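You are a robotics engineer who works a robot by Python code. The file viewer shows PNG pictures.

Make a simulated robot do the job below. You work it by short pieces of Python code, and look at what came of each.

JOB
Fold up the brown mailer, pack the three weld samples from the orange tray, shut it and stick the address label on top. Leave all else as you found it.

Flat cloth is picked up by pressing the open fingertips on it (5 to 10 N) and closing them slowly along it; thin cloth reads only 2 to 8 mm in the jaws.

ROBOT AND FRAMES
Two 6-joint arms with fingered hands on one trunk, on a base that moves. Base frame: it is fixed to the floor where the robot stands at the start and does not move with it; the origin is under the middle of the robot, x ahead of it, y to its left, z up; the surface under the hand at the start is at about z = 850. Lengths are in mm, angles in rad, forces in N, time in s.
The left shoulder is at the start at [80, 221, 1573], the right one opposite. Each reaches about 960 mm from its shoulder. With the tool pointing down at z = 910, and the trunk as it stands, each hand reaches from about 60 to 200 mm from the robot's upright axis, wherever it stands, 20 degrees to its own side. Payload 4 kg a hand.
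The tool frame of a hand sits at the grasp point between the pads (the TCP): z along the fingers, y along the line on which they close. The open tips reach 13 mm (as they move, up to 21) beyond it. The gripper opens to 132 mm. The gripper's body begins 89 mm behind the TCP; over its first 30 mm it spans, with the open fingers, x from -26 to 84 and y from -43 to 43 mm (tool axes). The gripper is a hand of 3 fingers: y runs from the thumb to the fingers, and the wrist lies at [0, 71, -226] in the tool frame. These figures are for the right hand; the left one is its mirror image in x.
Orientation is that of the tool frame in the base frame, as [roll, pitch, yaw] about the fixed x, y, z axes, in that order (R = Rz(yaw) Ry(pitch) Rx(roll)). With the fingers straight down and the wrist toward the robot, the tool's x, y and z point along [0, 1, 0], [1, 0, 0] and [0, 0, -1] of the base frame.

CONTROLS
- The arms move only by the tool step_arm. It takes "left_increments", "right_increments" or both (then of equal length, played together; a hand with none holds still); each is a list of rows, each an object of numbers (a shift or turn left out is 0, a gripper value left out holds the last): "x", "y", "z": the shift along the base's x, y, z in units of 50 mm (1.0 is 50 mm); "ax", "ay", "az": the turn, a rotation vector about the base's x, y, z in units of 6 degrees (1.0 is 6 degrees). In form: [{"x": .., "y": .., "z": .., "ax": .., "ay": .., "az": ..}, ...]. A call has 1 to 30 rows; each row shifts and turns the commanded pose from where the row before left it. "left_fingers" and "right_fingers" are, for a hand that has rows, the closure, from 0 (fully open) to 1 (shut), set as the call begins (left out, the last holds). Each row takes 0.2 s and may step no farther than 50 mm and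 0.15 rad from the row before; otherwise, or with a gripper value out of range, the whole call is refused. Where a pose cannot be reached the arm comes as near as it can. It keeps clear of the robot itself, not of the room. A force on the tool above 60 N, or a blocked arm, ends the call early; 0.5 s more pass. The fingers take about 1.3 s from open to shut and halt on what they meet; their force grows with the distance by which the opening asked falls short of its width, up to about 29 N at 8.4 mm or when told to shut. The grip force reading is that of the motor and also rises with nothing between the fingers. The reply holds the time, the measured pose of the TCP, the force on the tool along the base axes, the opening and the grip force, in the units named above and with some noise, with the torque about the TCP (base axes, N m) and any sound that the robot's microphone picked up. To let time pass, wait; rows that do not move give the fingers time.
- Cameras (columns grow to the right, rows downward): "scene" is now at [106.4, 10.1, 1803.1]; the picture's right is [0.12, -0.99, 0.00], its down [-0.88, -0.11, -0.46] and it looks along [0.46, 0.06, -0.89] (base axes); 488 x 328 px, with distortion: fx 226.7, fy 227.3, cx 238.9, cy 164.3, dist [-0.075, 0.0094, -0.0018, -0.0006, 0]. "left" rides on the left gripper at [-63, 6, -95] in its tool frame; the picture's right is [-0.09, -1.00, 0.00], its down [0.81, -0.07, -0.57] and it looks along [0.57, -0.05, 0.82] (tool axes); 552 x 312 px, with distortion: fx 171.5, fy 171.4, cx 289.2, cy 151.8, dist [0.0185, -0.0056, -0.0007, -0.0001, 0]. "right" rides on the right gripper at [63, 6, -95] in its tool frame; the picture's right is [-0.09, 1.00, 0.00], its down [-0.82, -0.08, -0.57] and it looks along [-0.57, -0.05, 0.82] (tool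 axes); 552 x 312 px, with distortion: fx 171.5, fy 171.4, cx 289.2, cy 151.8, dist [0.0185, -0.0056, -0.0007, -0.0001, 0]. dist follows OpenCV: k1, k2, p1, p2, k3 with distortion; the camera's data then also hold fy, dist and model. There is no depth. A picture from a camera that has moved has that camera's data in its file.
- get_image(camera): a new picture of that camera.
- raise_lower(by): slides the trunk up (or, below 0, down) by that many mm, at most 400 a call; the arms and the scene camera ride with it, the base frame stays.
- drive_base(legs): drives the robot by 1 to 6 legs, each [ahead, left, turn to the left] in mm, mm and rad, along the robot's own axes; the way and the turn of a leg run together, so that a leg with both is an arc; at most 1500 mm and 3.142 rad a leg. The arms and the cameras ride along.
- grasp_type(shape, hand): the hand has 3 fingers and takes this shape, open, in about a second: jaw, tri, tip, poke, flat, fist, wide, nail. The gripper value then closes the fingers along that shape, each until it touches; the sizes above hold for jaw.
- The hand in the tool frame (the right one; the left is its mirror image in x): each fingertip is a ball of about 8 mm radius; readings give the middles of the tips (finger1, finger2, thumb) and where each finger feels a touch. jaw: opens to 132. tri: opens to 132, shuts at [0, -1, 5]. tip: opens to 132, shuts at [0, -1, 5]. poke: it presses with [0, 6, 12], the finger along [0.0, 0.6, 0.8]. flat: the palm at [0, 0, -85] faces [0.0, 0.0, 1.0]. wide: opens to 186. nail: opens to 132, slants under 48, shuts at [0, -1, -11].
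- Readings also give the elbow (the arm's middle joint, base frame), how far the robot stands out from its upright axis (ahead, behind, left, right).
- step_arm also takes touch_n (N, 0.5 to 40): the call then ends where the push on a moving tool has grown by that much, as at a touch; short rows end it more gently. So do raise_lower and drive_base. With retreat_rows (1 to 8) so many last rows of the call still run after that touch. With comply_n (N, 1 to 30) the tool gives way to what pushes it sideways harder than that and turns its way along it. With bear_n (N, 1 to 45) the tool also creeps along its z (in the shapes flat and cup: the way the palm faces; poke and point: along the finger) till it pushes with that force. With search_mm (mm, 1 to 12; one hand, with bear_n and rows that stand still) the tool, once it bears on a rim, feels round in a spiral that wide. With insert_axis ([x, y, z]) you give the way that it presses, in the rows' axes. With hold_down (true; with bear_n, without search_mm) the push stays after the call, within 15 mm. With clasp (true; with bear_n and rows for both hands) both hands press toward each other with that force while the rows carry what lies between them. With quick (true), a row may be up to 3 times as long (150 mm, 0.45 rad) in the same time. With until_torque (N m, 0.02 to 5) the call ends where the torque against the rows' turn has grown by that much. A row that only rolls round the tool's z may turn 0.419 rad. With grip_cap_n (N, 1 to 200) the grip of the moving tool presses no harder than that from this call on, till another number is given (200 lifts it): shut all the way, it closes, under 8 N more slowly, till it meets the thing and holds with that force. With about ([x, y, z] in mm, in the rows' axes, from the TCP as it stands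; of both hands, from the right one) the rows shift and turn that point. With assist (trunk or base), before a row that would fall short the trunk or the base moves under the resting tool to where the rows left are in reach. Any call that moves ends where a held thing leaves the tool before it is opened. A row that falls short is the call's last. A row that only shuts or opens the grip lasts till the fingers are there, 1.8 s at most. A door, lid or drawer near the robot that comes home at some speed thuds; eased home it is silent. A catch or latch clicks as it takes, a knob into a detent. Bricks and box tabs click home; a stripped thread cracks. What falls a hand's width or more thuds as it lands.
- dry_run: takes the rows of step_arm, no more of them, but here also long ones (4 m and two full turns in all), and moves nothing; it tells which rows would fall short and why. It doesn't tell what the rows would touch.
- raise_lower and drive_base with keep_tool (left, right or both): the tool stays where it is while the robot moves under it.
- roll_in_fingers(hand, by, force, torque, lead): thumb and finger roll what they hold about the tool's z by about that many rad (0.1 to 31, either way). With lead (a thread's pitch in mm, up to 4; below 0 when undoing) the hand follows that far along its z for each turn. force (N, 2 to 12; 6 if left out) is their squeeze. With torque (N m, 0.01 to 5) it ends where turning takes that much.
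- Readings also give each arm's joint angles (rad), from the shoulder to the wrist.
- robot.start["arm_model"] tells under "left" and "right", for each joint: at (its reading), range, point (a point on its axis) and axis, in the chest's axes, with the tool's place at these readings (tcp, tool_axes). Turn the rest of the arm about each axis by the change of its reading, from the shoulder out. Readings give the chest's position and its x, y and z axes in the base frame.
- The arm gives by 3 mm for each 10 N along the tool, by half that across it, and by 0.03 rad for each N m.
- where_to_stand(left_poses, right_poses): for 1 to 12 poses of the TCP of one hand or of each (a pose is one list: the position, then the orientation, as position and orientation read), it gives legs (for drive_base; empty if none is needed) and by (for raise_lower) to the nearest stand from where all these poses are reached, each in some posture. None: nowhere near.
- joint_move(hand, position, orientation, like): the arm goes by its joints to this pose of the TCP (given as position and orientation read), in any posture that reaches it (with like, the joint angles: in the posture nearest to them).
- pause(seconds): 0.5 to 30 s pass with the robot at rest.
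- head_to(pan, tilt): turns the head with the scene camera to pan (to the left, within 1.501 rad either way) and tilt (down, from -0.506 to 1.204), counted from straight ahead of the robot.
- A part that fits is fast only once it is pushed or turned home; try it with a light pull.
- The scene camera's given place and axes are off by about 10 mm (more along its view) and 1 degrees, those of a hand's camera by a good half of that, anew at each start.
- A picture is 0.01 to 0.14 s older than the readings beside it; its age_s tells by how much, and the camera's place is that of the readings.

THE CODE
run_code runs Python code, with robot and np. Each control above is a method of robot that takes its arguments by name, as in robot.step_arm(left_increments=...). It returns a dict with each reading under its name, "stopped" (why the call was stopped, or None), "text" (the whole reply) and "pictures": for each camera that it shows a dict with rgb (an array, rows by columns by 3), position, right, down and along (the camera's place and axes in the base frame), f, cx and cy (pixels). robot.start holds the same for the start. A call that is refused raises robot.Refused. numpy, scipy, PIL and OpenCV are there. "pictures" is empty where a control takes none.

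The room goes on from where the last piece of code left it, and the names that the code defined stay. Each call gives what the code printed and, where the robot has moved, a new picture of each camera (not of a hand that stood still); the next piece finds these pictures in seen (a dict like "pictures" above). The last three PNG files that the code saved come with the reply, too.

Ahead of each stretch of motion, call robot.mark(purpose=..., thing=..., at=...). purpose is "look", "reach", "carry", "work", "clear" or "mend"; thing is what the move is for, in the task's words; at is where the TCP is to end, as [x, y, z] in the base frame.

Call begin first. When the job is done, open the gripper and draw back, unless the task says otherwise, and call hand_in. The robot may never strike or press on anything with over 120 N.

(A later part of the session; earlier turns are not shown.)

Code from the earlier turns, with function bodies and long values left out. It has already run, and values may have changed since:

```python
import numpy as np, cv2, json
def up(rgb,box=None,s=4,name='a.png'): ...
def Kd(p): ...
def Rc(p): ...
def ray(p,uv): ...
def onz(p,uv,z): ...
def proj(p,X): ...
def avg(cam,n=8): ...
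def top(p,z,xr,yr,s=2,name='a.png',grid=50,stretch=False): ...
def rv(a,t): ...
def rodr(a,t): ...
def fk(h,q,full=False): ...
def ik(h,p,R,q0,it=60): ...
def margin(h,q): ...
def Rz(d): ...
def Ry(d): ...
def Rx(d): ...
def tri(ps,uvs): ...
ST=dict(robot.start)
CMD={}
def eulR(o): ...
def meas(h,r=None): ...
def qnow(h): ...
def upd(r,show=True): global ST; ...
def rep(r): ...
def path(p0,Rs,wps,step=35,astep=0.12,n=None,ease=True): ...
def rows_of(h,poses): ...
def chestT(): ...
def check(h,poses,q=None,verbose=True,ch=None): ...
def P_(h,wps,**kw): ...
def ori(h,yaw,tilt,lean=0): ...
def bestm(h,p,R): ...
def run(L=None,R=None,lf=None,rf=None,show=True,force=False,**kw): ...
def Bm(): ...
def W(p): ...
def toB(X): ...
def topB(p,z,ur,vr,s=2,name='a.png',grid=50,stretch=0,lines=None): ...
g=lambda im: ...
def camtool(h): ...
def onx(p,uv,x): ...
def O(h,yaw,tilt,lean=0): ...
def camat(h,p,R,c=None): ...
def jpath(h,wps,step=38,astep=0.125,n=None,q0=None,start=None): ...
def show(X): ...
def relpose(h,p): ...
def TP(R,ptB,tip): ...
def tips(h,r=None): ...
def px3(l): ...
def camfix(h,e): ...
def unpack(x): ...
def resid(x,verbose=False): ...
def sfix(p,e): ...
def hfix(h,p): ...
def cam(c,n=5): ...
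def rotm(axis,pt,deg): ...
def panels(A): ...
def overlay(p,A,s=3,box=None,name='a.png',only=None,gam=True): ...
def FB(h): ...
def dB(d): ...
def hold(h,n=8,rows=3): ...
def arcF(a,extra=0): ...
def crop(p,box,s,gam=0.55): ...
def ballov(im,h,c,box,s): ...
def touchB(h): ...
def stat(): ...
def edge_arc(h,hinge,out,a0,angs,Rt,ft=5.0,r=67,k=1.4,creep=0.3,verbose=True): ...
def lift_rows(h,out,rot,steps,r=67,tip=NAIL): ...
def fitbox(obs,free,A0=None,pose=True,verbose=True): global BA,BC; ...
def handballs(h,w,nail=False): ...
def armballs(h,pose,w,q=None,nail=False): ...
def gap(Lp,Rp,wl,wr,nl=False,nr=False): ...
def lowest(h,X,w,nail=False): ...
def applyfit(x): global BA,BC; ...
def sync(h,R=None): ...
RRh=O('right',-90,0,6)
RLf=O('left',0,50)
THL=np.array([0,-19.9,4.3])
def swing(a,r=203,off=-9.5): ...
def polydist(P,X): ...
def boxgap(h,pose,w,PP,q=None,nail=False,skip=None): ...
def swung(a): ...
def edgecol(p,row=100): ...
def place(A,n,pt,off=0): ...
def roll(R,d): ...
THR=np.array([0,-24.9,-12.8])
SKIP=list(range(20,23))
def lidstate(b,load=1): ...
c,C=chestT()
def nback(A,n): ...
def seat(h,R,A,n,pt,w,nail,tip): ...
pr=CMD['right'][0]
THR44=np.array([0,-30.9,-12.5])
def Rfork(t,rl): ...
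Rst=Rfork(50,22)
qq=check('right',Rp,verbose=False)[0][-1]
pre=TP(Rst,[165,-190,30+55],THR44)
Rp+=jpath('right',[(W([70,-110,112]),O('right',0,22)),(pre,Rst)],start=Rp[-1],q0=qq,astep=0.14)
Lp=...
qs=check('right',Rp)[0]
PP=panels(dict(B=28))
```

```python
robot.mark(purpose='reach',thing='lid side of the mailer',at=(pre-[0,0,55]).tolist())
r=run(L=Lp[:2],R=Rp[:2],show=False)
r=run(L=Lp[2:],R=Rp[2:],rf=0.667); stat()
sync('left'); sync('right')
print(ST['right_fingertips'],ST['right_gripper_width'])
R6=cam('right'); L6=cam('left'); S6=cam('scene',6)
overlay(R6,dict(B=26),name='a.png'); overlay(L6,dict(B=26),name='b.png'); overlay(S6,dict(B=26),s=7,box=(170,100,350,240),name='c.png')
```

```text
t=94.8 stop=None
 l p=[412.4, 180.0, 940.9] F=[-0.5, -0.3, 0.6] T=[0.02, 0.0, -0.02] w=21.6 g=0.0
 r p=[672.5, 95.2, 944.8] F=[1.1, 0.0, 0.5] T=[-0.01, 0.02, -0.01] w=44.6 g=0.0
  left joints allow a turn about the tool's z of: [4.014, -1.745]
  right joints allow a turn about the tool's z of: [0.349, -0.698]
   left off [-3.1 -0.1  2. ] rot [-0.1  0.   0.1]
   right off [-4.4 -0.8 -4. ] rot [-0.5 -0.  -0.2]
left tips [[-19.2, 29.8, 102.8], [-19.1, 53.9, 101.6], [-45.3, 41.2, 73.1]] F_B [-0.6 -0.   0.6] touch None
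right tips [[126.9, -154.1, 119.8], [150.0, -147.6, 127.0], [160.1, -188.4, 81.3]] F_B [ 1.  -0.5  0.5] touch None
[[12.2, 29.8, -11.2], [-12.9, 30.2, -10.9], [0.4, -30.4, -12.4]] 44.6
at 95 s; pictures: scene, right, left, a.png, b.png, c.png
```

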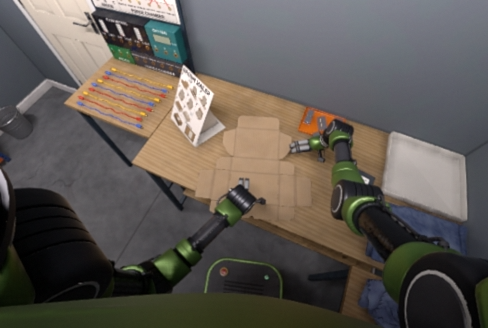

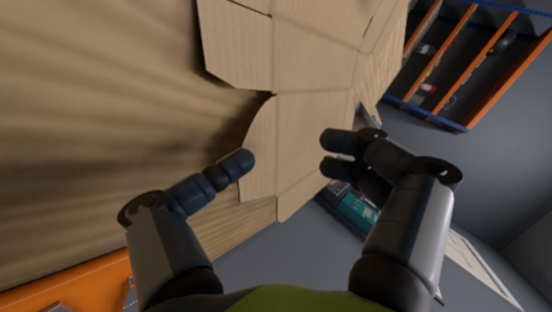

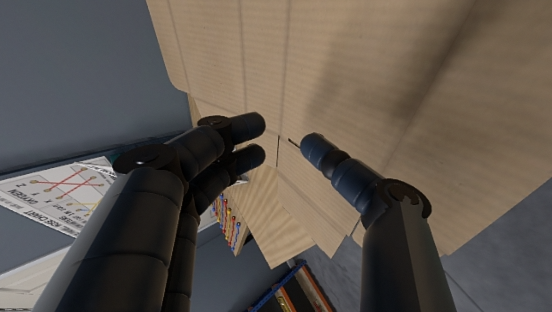

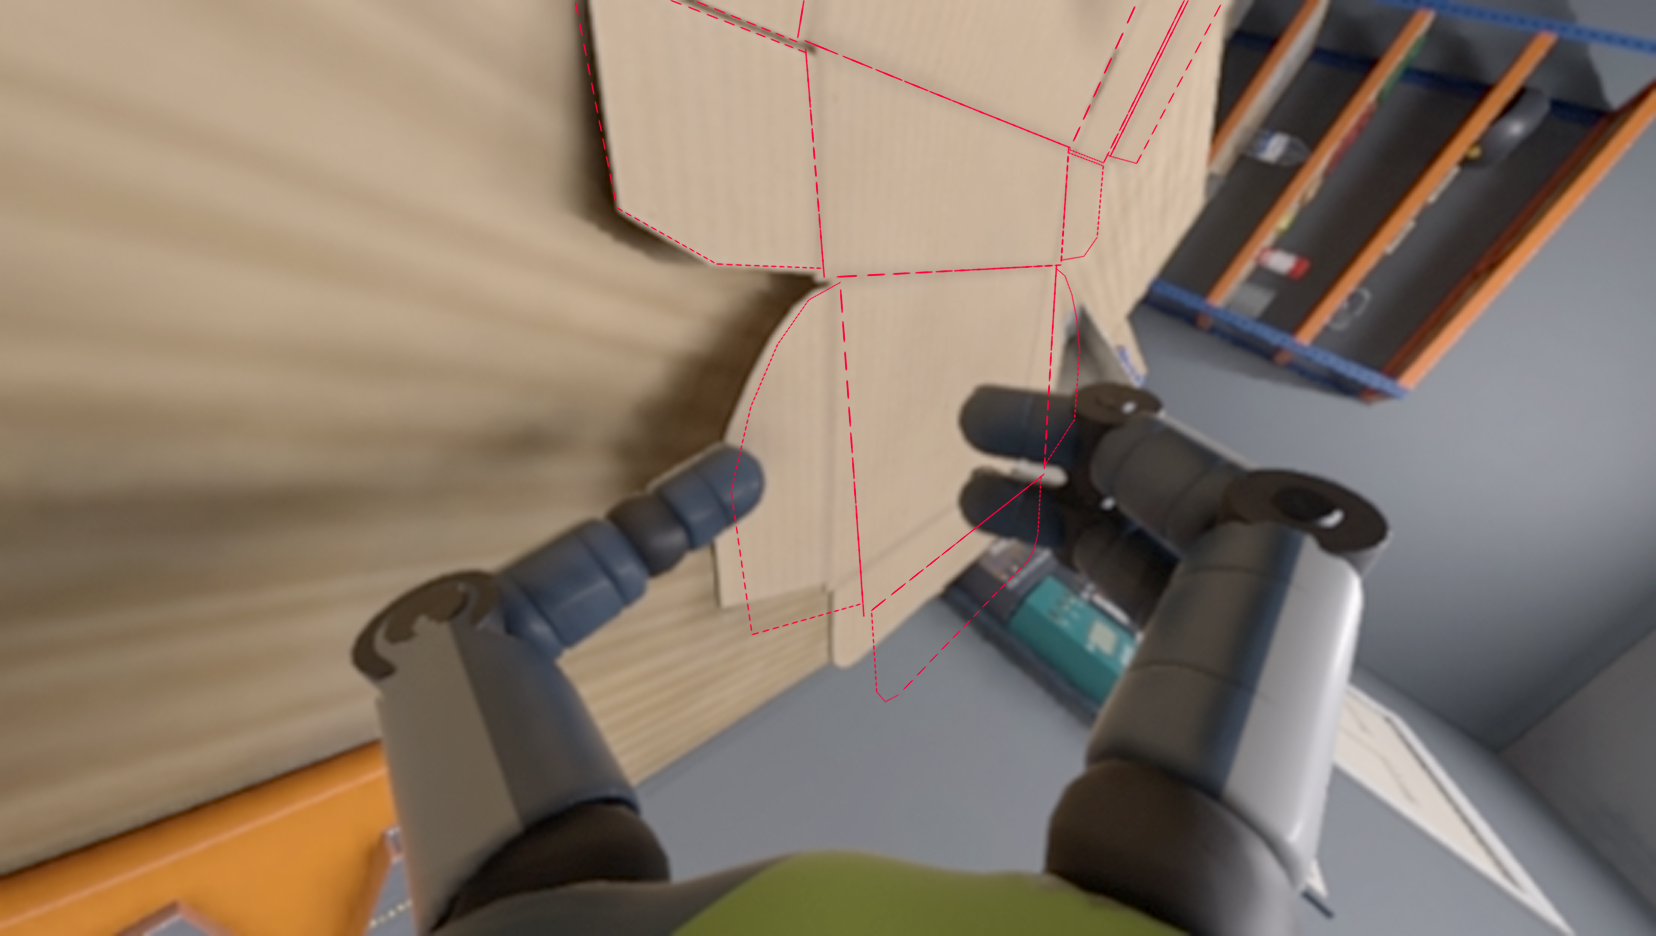

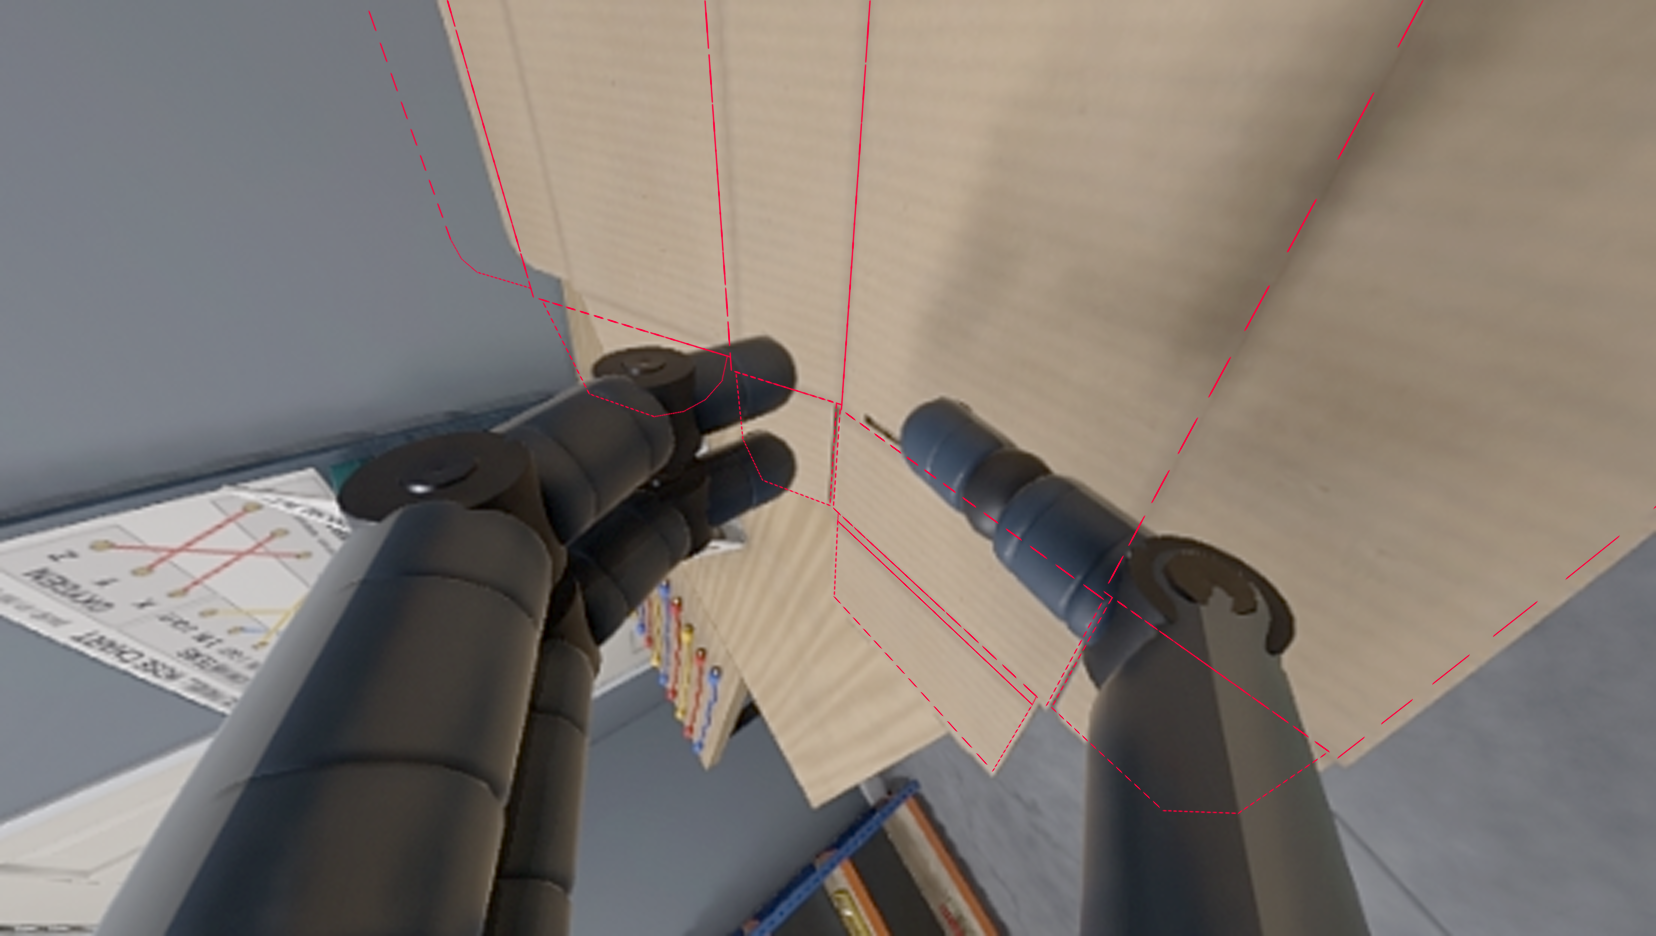

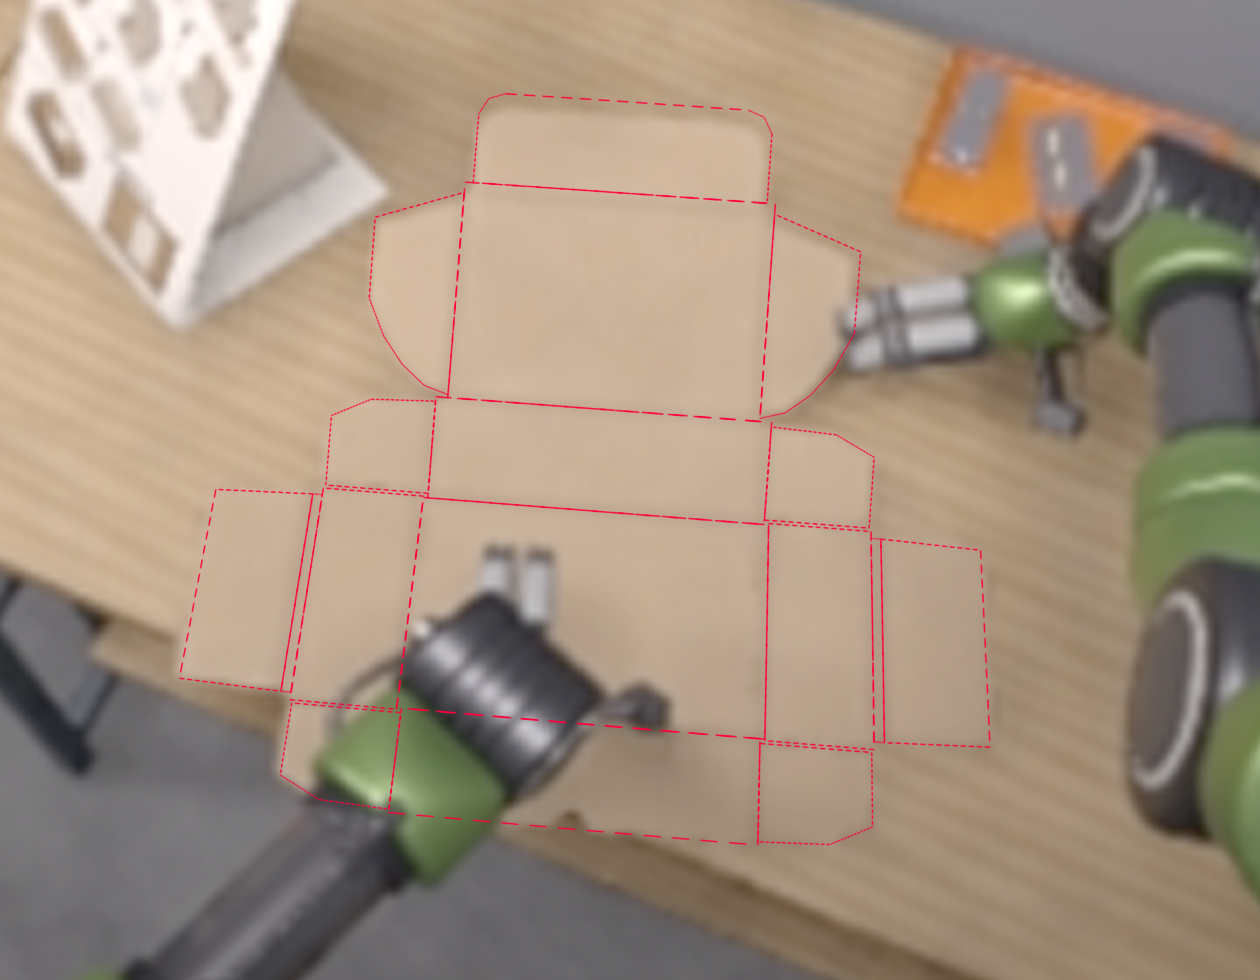

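```python
x=fitbox([(R6,'DR',(260,-163.5),(722,607)),(R6,'DR',(281,-104.5),(826,586)),(R6,'BR',(124,-182),(616,207)),(R6,'BR',(137,-156),(712,264)),(R6,'base',(76,-113.4),(812,47)),(L6,'SL2',(-67.1,256.3),(993,772)),(L6,'base',(76,113.4),(835,404)),(L6,'base',(54.3,109.3),(866,417)),(L6,'F',(-141,112.5),(1326,770))],['B','lid','DR'],dict(B=26))
applyfit(x); A=dict(zip(['B','lid','DR'],x[3:]))
print(place(A,'DR',(172,-126),-10.5))
robot.mark(purpose='reach',thing='brown mailer',at=(meas('left')[0]-[0,0,62]).tolist())
r=upd(robot.raise_lower(by=-55),False); sync('left'); sync('right'); stat()
p=CMD['left'][0]
r=run(L=P_('left',[(p-[0,0,14],RLf)],step=3),touch_n=6,show=False); sync('left')
def hold(h,n=8,rows=2):
    r=upd(robot.step_arm(**{h+'_increments':[{}]*rows},bear_n=n,insert_axis=[0,0,-1],hold_down=True),False); CMD[h]=(meas(h)[0],CMD[h][1]); return r
robot.mark(purpose='work',thing='brown mailer',at=meas('left')[0].tolist())
r=hold('left',16); rep(r); stat()
```

```text
shift [-0.1  2.3 -0.2] {'B': 20.0, 'lid': -1.1, 'DR': -0.0} res [-0.4  0.5  0.7 -1.2  0.2 -0.3 -0.1 -0.8 -0.9  0.5 -1.8  0.4  0.3  1.4
 -1.   1.1  0.8 -1.6]
[ 169.7 -126.    24. ]
left tips [[-19.2, 28.8, 48.2], [-19.2, 52.9, 47.0], [-45.4, 40.1, 18.5]] F_B [ 0.4  0.1 -0.1] touch None
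right tips [[127.7, -157.2, 65.8], [150.8, -150.6, 73.0], [161.2, -191.4, 27.3]] F_B [ 0.1 -0.3 -0.6] touch None
t=99.0 stop=None
 l p=[412.0, 179.0, 876.8] F=[-0.5, 1.3, 12.7] T=[-0.04, 0.12, -0.01] w=21.4 g=0.0
 r p=[672.1, 94.9, 890.1] F=[-0.2, 1.0, -0.4] T=[-0.01, -0.02, -0.01] w=44.6 g=0.0
  left_mean force: [-1.34, 0.13, 10.5]
  left_still pressing with: 16
  left_touch: [None, None, [0.1, -24.2, 9.3]]
  right_mean force: [-0.05, -0.29, -0.27]
  left joints allow a turn about the tool's z of: [4.189, -1.745]
left tips [[-20.0, 26.8, 38.7], [-20.0, 50.9, 37.5], [-45.6, 38.3, 11.5]] F_B [ 0.2  1.4 12.7] touch [None, None, [-44.5, 38.4, 2.4]]
right tips [[127.0, -156.0, 65.1], [150.1, -149.4, 72.3], [160.5, -190.2, 26.6]] F_B [ 0.3  1.  -0.4] touch None
at 99 s; pictures: scene, right, left
```

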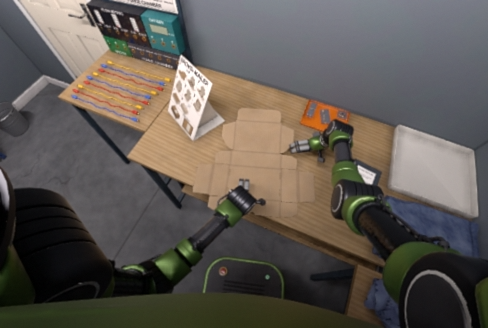

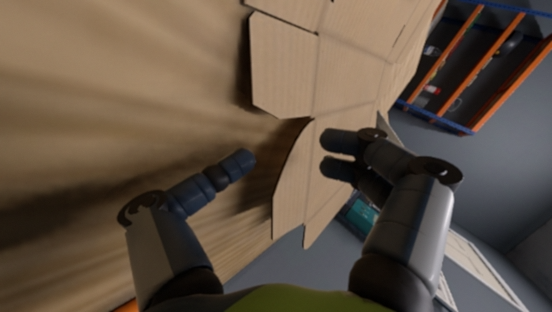

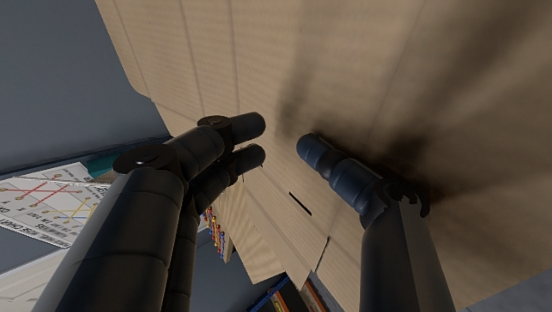

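```python
R6=cam('right'); overlay(R6,A,name='a.png')
THR44=np.array([0,-30.5,-12.5])
def st1(b):
    l=np.clip((b-20)/35,0,1); return dict(B=b,lid=11*l-1,DR=13*l)
X=P_('right',[(TP(Rst,[168,-160,21],THR44),Rst),(TP(Rst,[171,-126,21],THR44),Rst)],step=18)
n0=len(X); states=[st1(20)]*n0
for b in (24,30,37,45,53,61,69,77,84,90,95):
    Rt=Rfork(np.interp(b,[20,95],[50,60]),np.interp(b,[20,45,95],[22,34,72])); X.append((TP(Rt,place(st1(b),'DR',(172,-126),-10),THR44),Rt)); states.append(st1(b))
qs=check('right',X)[0]; print(gap(None,X,22,44,False,True)); print(lowest('right',X,44,True))
for x_,s_,q_ in zip(X,states,qs):
    PP=panels(s_); print(s_['B'],boxgap('right',x_,44,{k:PP[k] for k in('B','lid','DR','BR','SR2')},q_,True,SKIP),min(boxgap('left',meas('left'),22,{k:PP[k] for k in('lid','tuck','DL')},qnow('left')).values()),margin('right',q_).min().round(2))
print(robot.dry_run(right_increments=rows_of('right',X))['text'])
```

```text
right n 15 min margin 0.03 bad [] q [0.17, 0.06, 1.44, 0.92, -1.02, -2.97]
[199, 195, 189, 179, 177, 174, 172, 168, 162, 155, 149, 139, 130, 122, 117]
[9, 6, 6, 6, 18, 29, 41, 54, 66, 75, 82, 88, 87, 82, 78]
20 {'B': 39, 'lid': 39, 'DR': 29, 'BR': 31, 'SR2': 69} 149 0.62
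20 {'B': 28, 'lid': 27, 'DR': 25, 'BR': 27, 'SR2': 66} 149 0.58
20 {'B': 26, 'lid': 24, 'DR': 16, 'BR': 27, 'SR2': 67} 149 0.57
20 {'B': 26, 'lid': 24, 'DR': 7, 'BR': 33, 'SR2': 67} 149 0.57
24 {'B': 33, 'lid': 28, 'DR': 5, 'BR': 34, 'SR2': 74} 147 0.7
30 {'B': 37, 'lid': 30, 'DR': 7, 'BR': 34, 'SR2': 81} 144 0.82
37 {'B': 42, 'lid': 31, 'DR': 10, 'BR': 34, 'SR2': 87} 139 0.9
45 {'B': 48, 'lid': 31, 'DR': 14, 'BR': 34, 'SR2': 94} 133 0.86
53 {'B': 49, 'lid': 32, 'DR': 17, 'BR': 34, 'SR2': 97} 127 0.75
61 {'B': 48, 'lid': 33, 'DR': 18, 'BR': 34, 'SR2': 97} 120 0.64
69 {'B': 48, 'lid': 33, 'DR': 19, 'BR': 34, 'SR2': 95} 112 0.52
77 {'B': 47, 'lid': 33, 'DR': 19, 'BR': 34, 'SR2': 91} 104 0.38
84 {'B': 46, 'lid': 33, 'DR': 18, 'BR': 34, 'SR2': 86} 97 0.25
90 {'B': 45, 'lid': 33, 'DR': 19, 'BR': 33, 'SR2': 81} 90 0.14
95 {'B': 45, 'lid': 33, 'DR': 17, 'BR': 33, 'SR2': 77} 84 0.03
every row is in reach
right fingertips at the last pose, as now bent (base frame): [[525.0, 59.0, 953.0], [526.0, 72.0, 973.0], [581.0, 84.0, 947.0]]
at 99 s; pictures: scene, a.png
```

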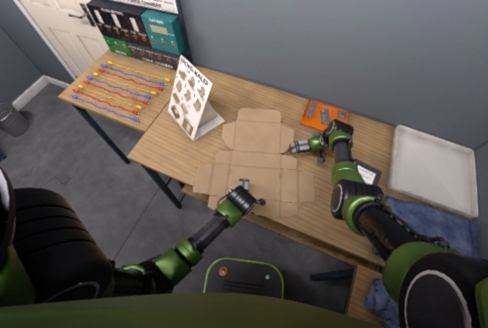

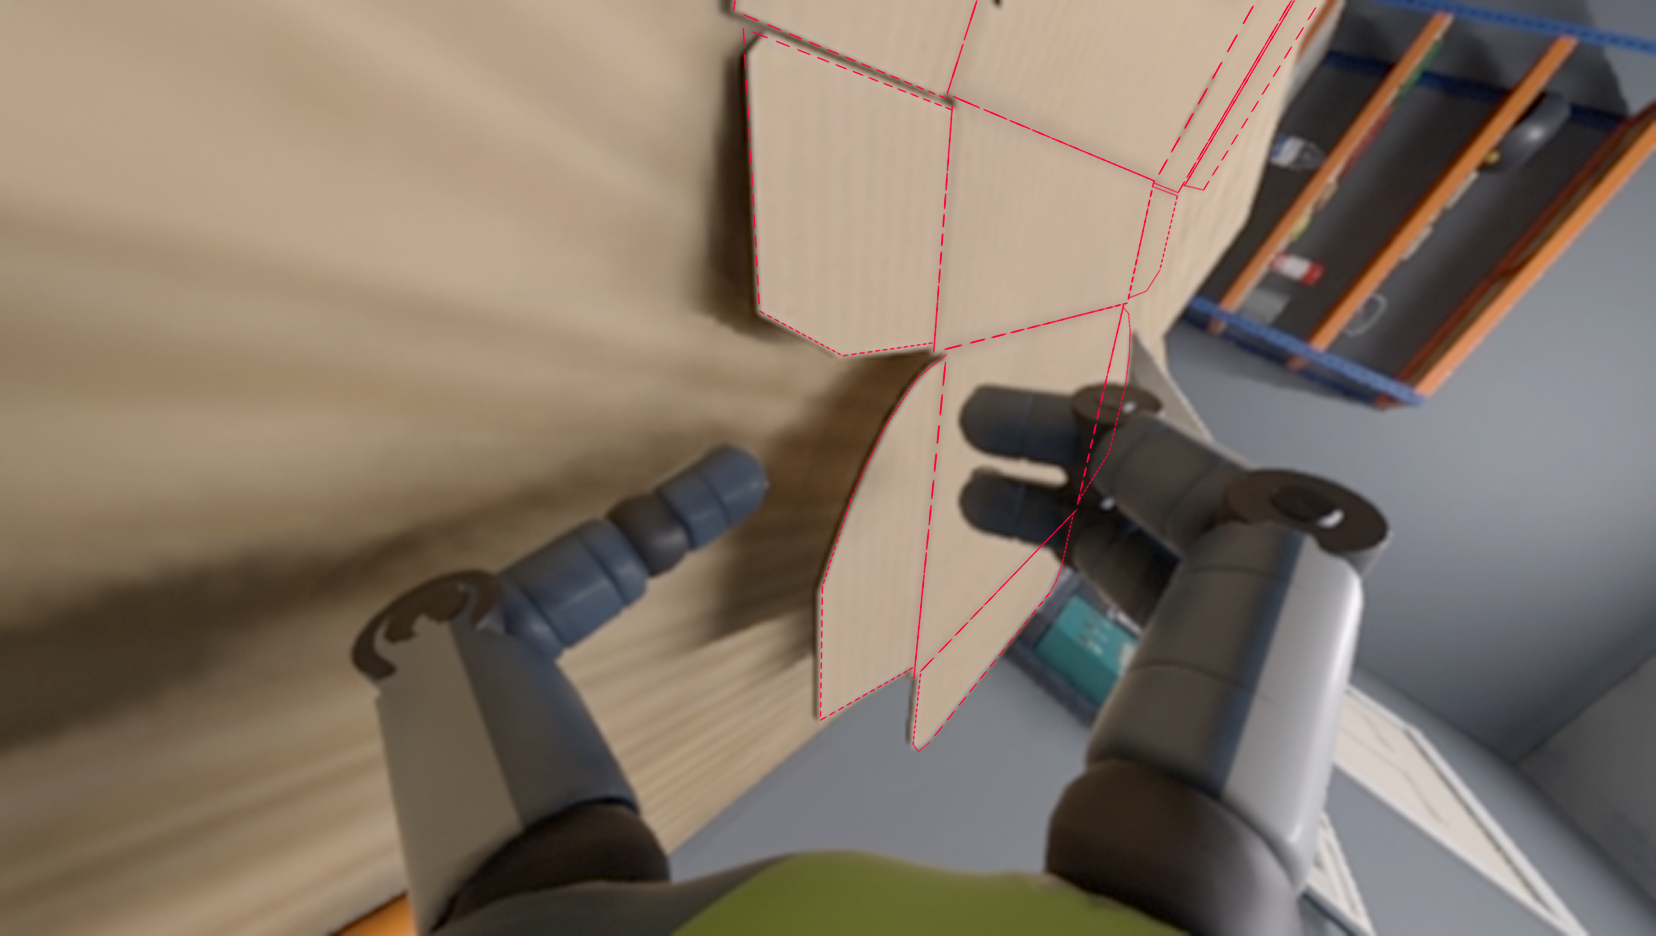

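```python
c,C=chestT(); q=qs[-1]
for b in (95,110,120,130):
    s_=st1(b); PP=panels(s_); tip=place(s_,'DR',(172,-126),-10); res=[]
    for t in (55,65,75,85):
      for yw in (75,90,105,120):
        for rl in range(30,100,8):
            R=roll(O('right',yw,t),-rl); pose=(TP(R,tip,THR44),R)
            f=toB(pose[0]+np.array([[12,30,-11],[-12,30,-11]])@R.T)
            nrm=place(s_,'lid',(172,0),1)-place(s_,'lid',(172,0),0)
            if ((f-place(s_,'lid',(172,0)))@nrm).min()<9: continue
            gq=boxgap('right',pose,44,{k:PP[k] for k in('B','lid','DR','BR','SR','SR2')},None,True,SKIP); m=min(gq.values())
            if m>=0:
                qq,e=ik('right',C.T@(pose[0]-c),C.T@R,q,30)
                if e<1: res.append((t,yw,rl,m,round(float(margin('right',qq).min()),2)))
    print(b,tip,res, min(boxgap('left',meas('left'),22,{k:PP[k] for k in('lid','tuck','DL')},qnow('left')).values()))
```

```text
95 [  65.  -127.7   99. ] [(55, 75, 62, 2, 0.67), (55, 75, 70, 7, 0.46), (55, 75, 78, 12, 0.23), (55, 90, 62, 3, 0.33), (55, 90, 70, 11, 0.13), (55, 105, 54, 0, 0.24), (55, 105, 62, 4, 0.07), (65, 75, 46, 0, 0.88), (65, 75, 54, 7, 0.71), (65, 75, 62, 15, 0.51), (65, 75, 70, 19, 0.29), (65, 75, 78, 21, 0.04), (65, 90, 54, 4, 0.42), (65, 90, 62, 11, 0.23), (65, 90, 70, 19, 0.03), (65, 105, 54, 0, 0.18), (65, 105, 62, 9, 0.01), (75, 75, 46, 3, 0.73), (75, 75, 54, 11, 0.55), (75, 75, 62, 18, 0.33), (75, 75, 70, 19, 0.1), (75, 90, 54, 8, 0.31), (75, 90, 62, 17, 0.13), (75, 105, 54, 7, 0.11), (85, 75, 46, 2, 0.57), (85, 75, 54, 10, 0.37), (85, 75, 62, 17, 0.15), (85, 90, 46, 3, 0.38), (85, 90, 54, 11, 0.2), (85, 90, 62, 18, 0.02), (85, 105, 54, 4, 0.02)] 84
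110 [  40.  -127.7   93.3] [(55, 75, 78, 1, 0.2), (65, 75, 70, 1, 0.26), (65, 75, 78, 9, 0.01), (65, 90, 70, 1, 0.02), (75, 75, 62, 4, 0.31), (75, 75, 70, 11, 0.07), (75, 90, 62, 0, 0.11), (85, 75, 62, 4, 0.13), (85, 90, 62, 4, 0.01)] 59
120 [  24.5 -127.7   86. ] [(75, 75, 70, 0, 0.03)] 18
130 [  10.5 -127.7   76.1] [] -14
at 99 s; pictures: none, as the robot has not moved
```

```python
def fork1(b):
    Rt=roll(O('right',np.interp(b,[20,50,110],[90,86,75]),np.interp(b,[20,50,115],[50,56,72])),-np.interp(b,[20,45,95,116],[22,30,58,69]))
    return (TP(Rt,place(st1(b),'DR',(172,-126),-10),THR44),Rt)
X=P_('right',[(TP(Rst,[168,-160,21],THR44),Rst),(TP(Rst,[171,-126,21],THR44),Rst)],step=18)
n0=len(X); bs=(24,30,37,45,53,61,69,77,85,93,100,106,111,116)
X+=[fork1(b) for b in bs]; states=[st1(20)]*n0+[st1(b) for b in bs]
qs,bad,w=check('right',X)
print([min(boxgap('right',x_,44,{k:panels(s_)[k] for k in('B','lid','DR','BR','SR2')},q_,True,SKIP).values()) for x_,s_,q_ in zip(X,states,qs)])
d=robot.dry_run(right_increments=rows_of('right',X))['text']; print(d)
if 'fall short' not in d:
    robot.mark(purpose='reach',thing='back wall of the mailer',at=X[n0-1][0].tolist())
    r=run(R=X[:n0],show=False)
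    robot.mark(purpose='work',thing='back wall of the mailer',at=X[-1][0].tolist())
    r=run(R=X[n0:]); stat()
    R6=cam('right'); L6=cam('left'); S6=cam('scene',6)
    overlay(R6,st1(116),name='a.png'); overlay(L6,st1(116),name='b.png'); overlay(S6,st1(116),s=7,box=(170,100,350,240),name='c.png')
```

```text
right n 18 min margin 0.14 bad [] q [0.2, -0.13, 1.51, 1.09, -0.8, -2.87]
[29, 25, 16, 7, 5, 7, 10, 13, 16, 17, 18, 18, 17, 12, 8, 4, 2, 0]
every row is in reach
right fingertips at the last pose, as now bent (base frame): [[491.0, 57.0, 948.0], [497.0, 66.0, 969.0], [551.0, 67.0, 938.0]]
t=104.9 stop=None
 l p=[414.1, 180.0, 879.9] F=[-0.5, -0.1, 15.3] T=[-0.08, 0.18, 0.01] w=22.4 g=0.1
 r p=[519.1, 74.9, 944.9] F=[1.9, 0.7, 1.3] T=[-0.02, -0.06, -0.01] w=43.5 g=0.0
  left_still pressing with: 16
  left_touch: [None, None, [0.1, -27.7, 9.8]]
  right_touch: [None, None, [5.7, -25.6, -12.3]]
  right joints allow a turn about the tool's z of: [2.269, 0.0]
   right off [-1.   0.3 -0.8] rot [-0.5 -0.  -0.2]
left tips [[-17.7, 26.7, 41.8], [-17.7, 50.7, 40.7], [-45.2, 37.9, 11.1]] F_B [-0.5  0.2 15.3] touch [None, None, [-44.0, 38.2, 2.5]]
right tips [[-27.6, -106.8, 97.9], [-17.3, -101.6, 120.2], [29.1, -126.1, 88.5]] F_B [ 2.  -0.3  1.3] touch [None, None, [23.1, -126.3, 85.1]]
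at 105 s; pictures: scene, right, left, a.png, b.png, c.png
```

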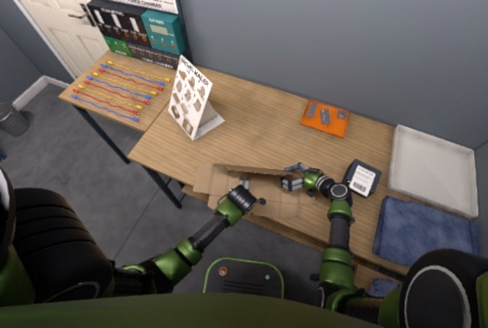

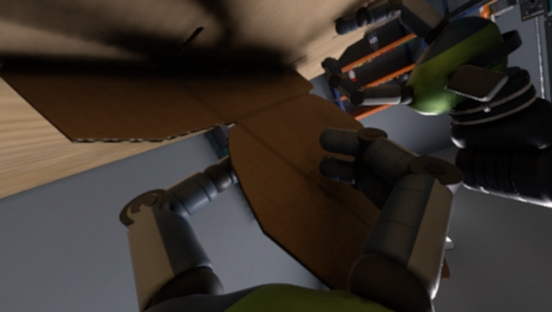

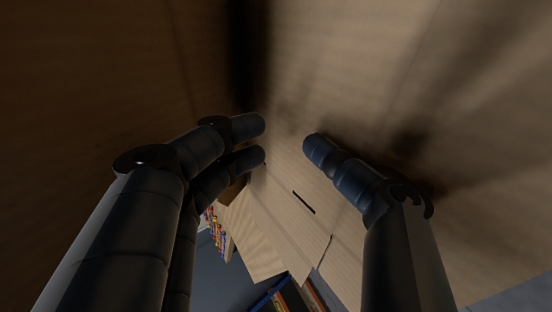

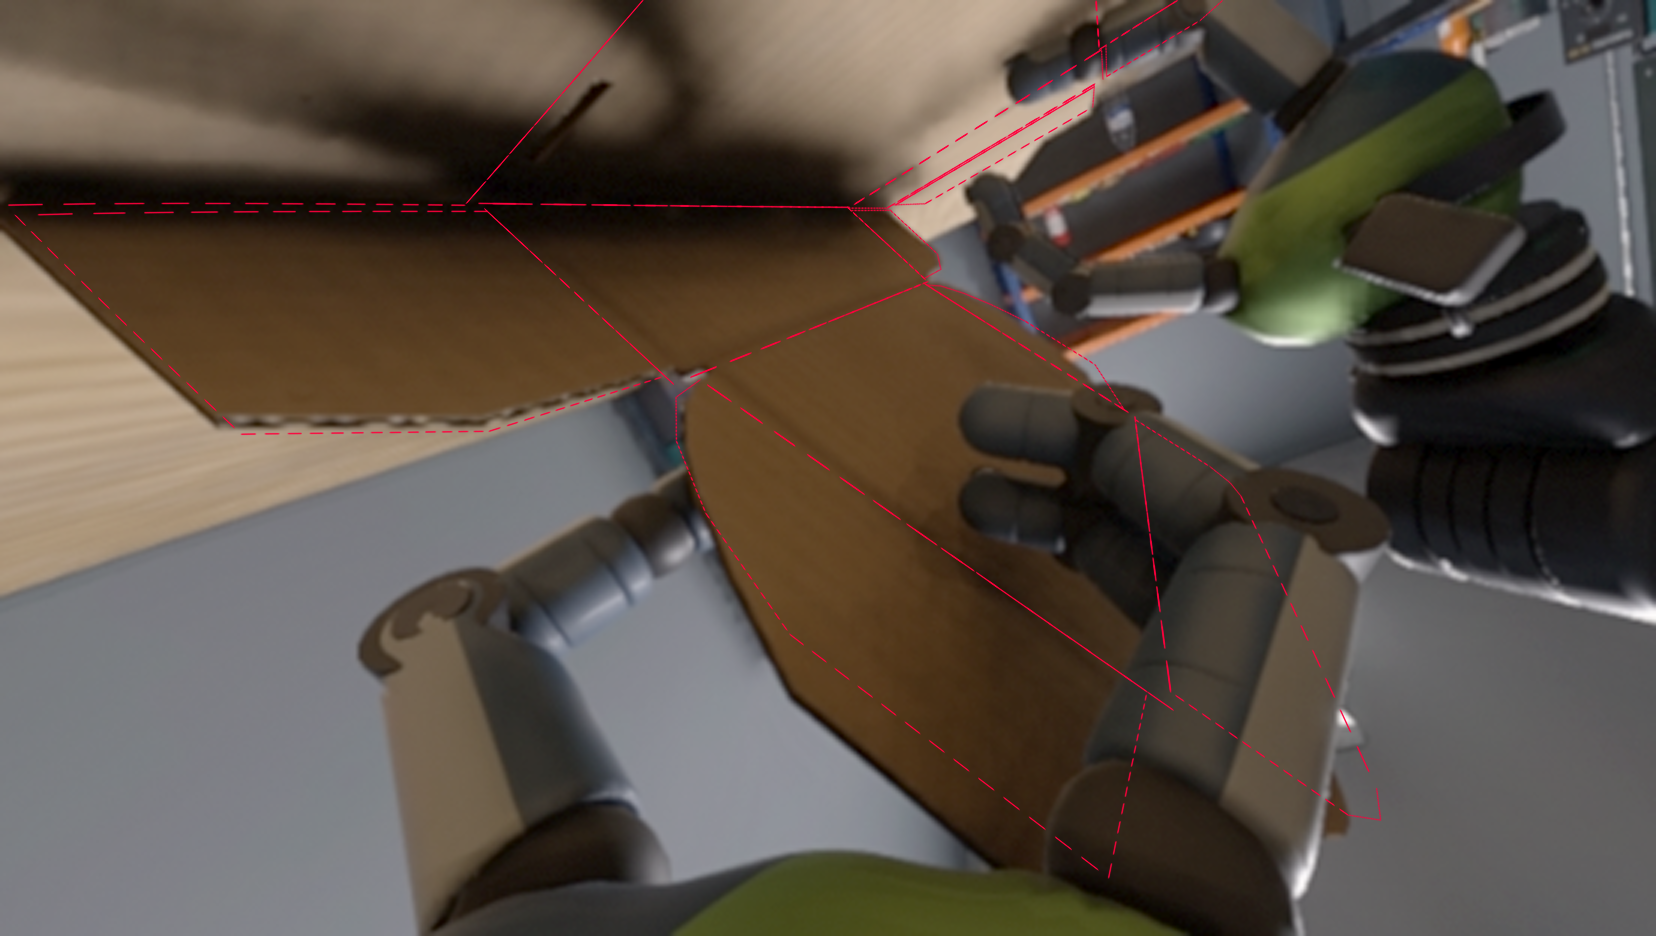

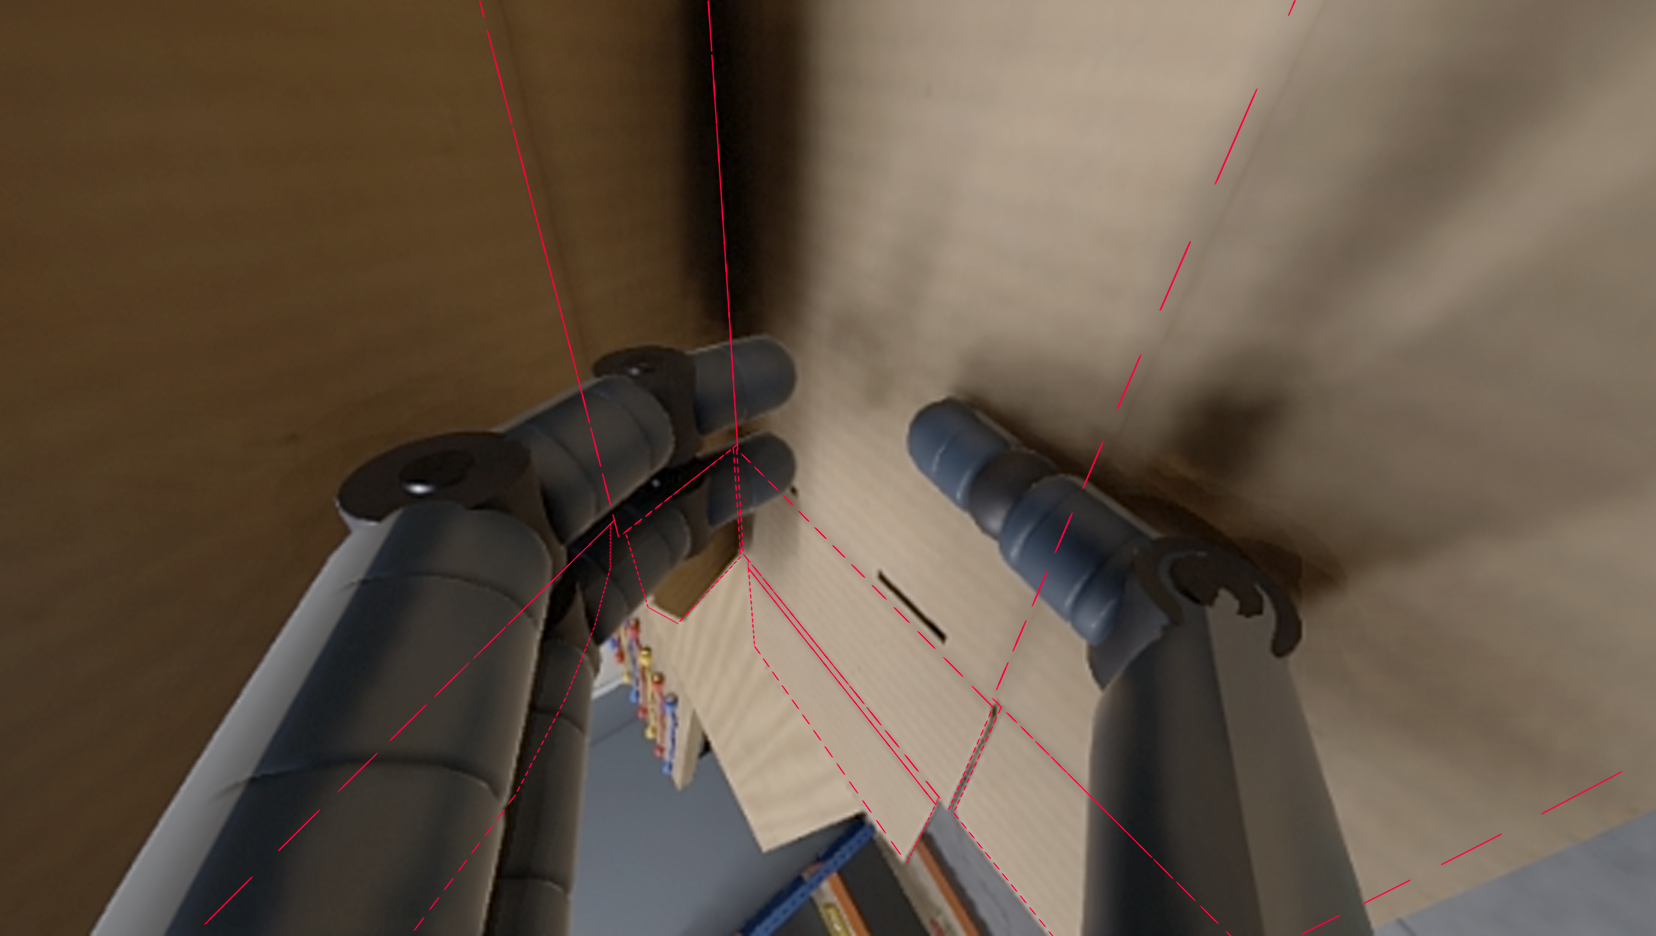

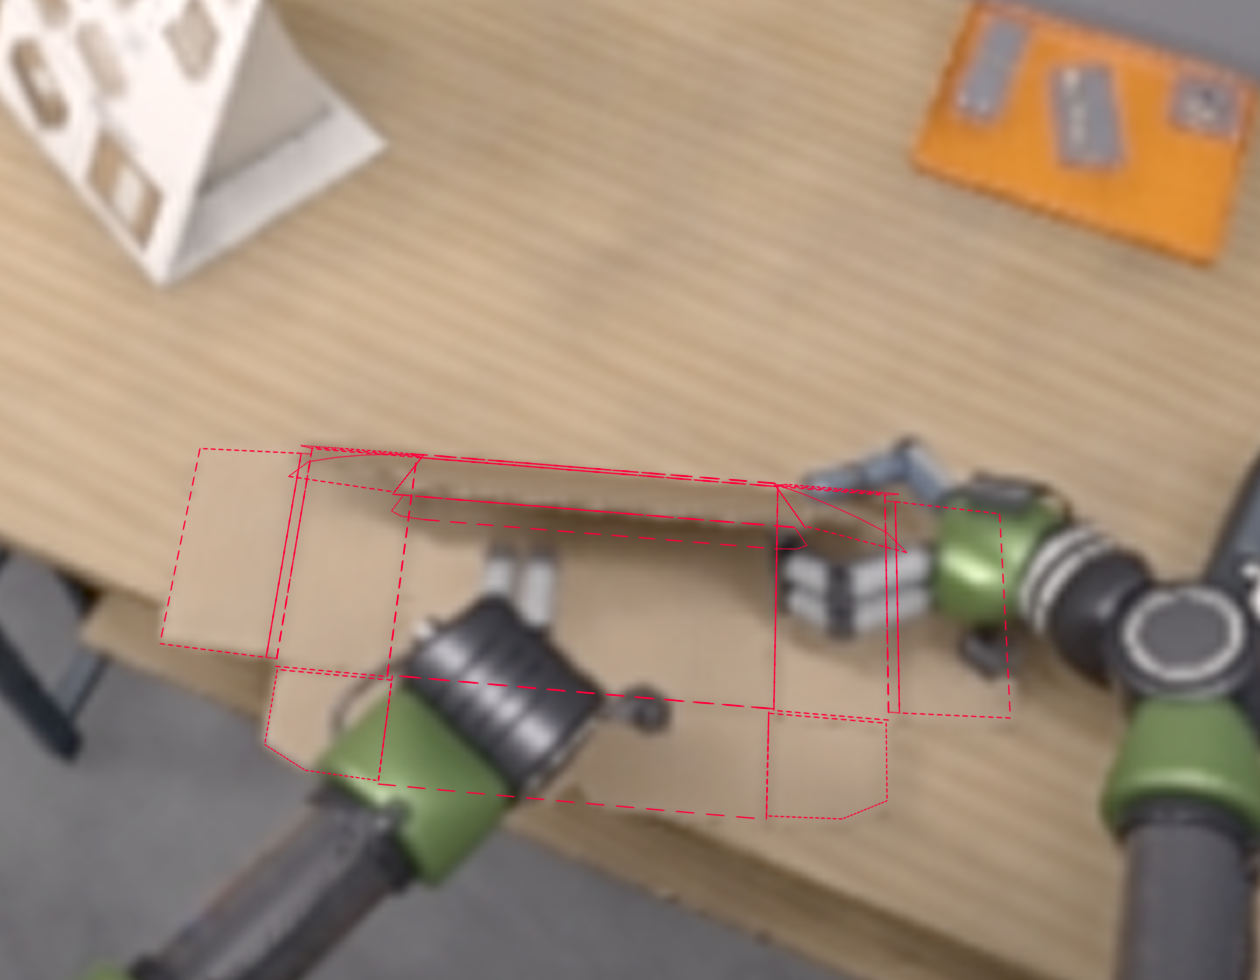

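```python
x=fitbox([(R6,'DR',(260,-163.5),(790,697)),(R6,'BR',(124,-182),(222,424)),(R6,'BR',(137,-156),(490,421)),(R6,'base',(24.1,-109.3),(604,85)),(R6,'tuck',(342,96),(1345,832)),(R6,'lid',((150,-104.5),(280,-104.5)),(860,478)),(L6,'SL2',(-67.1,256.3),(906,862)),(L6,'base',(-24.1,109.3),(880,574)),(L6,'base',(-54.3,109.3),(945,640)),(L6,'BL',(124,182),(682,621))],['B','lid','DR'],st1(116))
cu,du_=x[4],x[5]
def st2(b): return dict(B=b,lid=cu,DR=du_)
def fork2(b):
    Rt=roll(O('right',75,np.interp(b,[116,131],[72,76])),-np.interp(b,[116,131],[69,72]))
    return (TP(Rt,place(st2(b),'DR',(170,-125),-9),THR44),Rt)
X=[fork2(b) for b in (121,125,128,131)]
qs,bad,w=check('right',X)
for b,x_,q_ in zip((121,125,128,131),X,qs):
    PP=panels(st2(b)); print(b,boxgap('right',x_,44,{k:PP[k] for k in('B','lid','DR','BR','SR','SR2')},q_,True,SKIP),boxgap('left',meas('left'),22,{k:PP[k] for k in('lid','tuck','DL')},qnow('left')))
print(gap(None,X,22,44,False,True))
```

```text
shift [21.1  7.2  9.4] {'B': 128.0, 'lid': -11.2, 'DR': 21.1} res [  26.7   37.3   21.9    2.1   -7.8   -0.9  -14.8   34.5  -53.5 -110.6
  -21.2   10.5   14.3   -4.2    0.6   -4.3   -4.    10.    13.5]
right n 4 min margin 0.00 bad [(2, np.float64(8.3)), (3, np.float64(18.8))] q [0.22, -0.13, 1.42, 1.3, -0.8, -3.0]
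121 {'B': 40, 'lid': 25, 'DR': 20, 'BR': 19, 'SR': 46, 'SR2': 42} {'lid': 50, 'tuck': 82, 'DL': 71}
125 {'B': 39, 'lid': 23, 'DR': 17, 'BR': 18, 'SR': 41, 'SR2': 36} {'lid': 45, 'tuck': 63, 'DL': 67}
128 {'B': 39, 'lid': 21, 'DR': 14, 'BR': 17, 'SR': 37, 'SR2': 32} {'lid': 39, 'tuck': 50, 'DL': 62}
131 {'B': 38, 'lid': 19, 'DR': 12, 'BR': 16, 'SR': 32, 'SR2': 27} {'lid': 32, 'tuck': 37, 'DL': 57}
[81, 78, 75, 74]
at 105 s; pictures: none, as the robot has not moved
```

```python
x=fitbox([(R6,'DR',(260,-163.5),(790,697)),(R6,'BR',(124,-182),(222,424)),(R6,'BR',(137,-156),(490,421)),(R6,'base',(24.1,-109.3),(604,85)),(R6,'lid',((150,-104.5),(280,-104.5)),(860,478)),(L6,'SL2',(-67.1,256.3),(906,862)),(L6,'base',(-24.1,109.3),(880,574)),(L6,'base',(-54.3,109.3),(945,640)),(L6,'BL',(124,182),(682,621))],['B','lid','DR'],st1(116))
cu,du_=x[4],x[5]
def fork2(b):
    Rt=roll(O('right',np.interp(b,[116,131],[75,68]),72),-69)
    return (TP(Rt,place(st2(b),'DR',(170,-125),-9),THR44),Rt)
X=[fork2(b) for b in (121,125,128,131)]
qs,bad,w=check('right',X)
for b,x_,q_ in zip((121,125,128,131),X,qs):
    PP=panels(st2(b)); print(b,toB(x_[0]+x_[1]@THR44),boxgap('right',x_,44,{k:PP[k] for k in('B','lid','DR','BR','SR','SR2')},q_,True,SKIP),boxgap('left',meas('left'),22,{k:PP[k] for k in('lid','tuck','DL')},qnow('left')))
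print(gap(None,X,22,44,False,True))
```

```text
shift [-1.1  9.5  1.2] {'B': 59.1, 'lid': 92.7, 'DR': -13.6} res [  2.5  -0.7  13.5  16.2 -22.4  17.3  10.2   6.7  -1.2   1.4   7.8  -0.5
   9.8  -0.6   9.5 -11.  -13.4]
right n 4 min margin 0.02 bad [] q [0.14, -0.21, 1.44, 1.22, -0.58, -2.98]
121 [   8.2 -122.3   55. ] {'B': 33, 'lid': 37, 'DR': 3, 'BR': 3, 'SR': 18, 'SR2': 15} {'lid': -1, 'tuck': 30, 'DL': 48}
125 [   4.6 -122.3   50.3] {'B': 33, 'lid': 37, 'DR': 3, 'BR': 5, 'SR': 13, 'SR2': 12} {'lid': 4, 'tuck': 40, 'DL': 49}
128 [   2.1 -122.3   46.6] {'B': 34, 'lid': 37, 'DR': 2, 'BR': 6, 'SR': 10, 'SR2': 11} {'lid': 8, 'tuck': 48, 'DL': 50}
131 [  -0.2 -122.3   42.8] {'B': 35, 'lid': 38, 'DR': 2, 'BR': 7, 'SR': 8, 'SR2': 10} {'lid': 12, 'tuck': 56, 'DL': 51}
[64, 60, 58, 55]
at 105 s; pictures: none, as the robot has not moved
```

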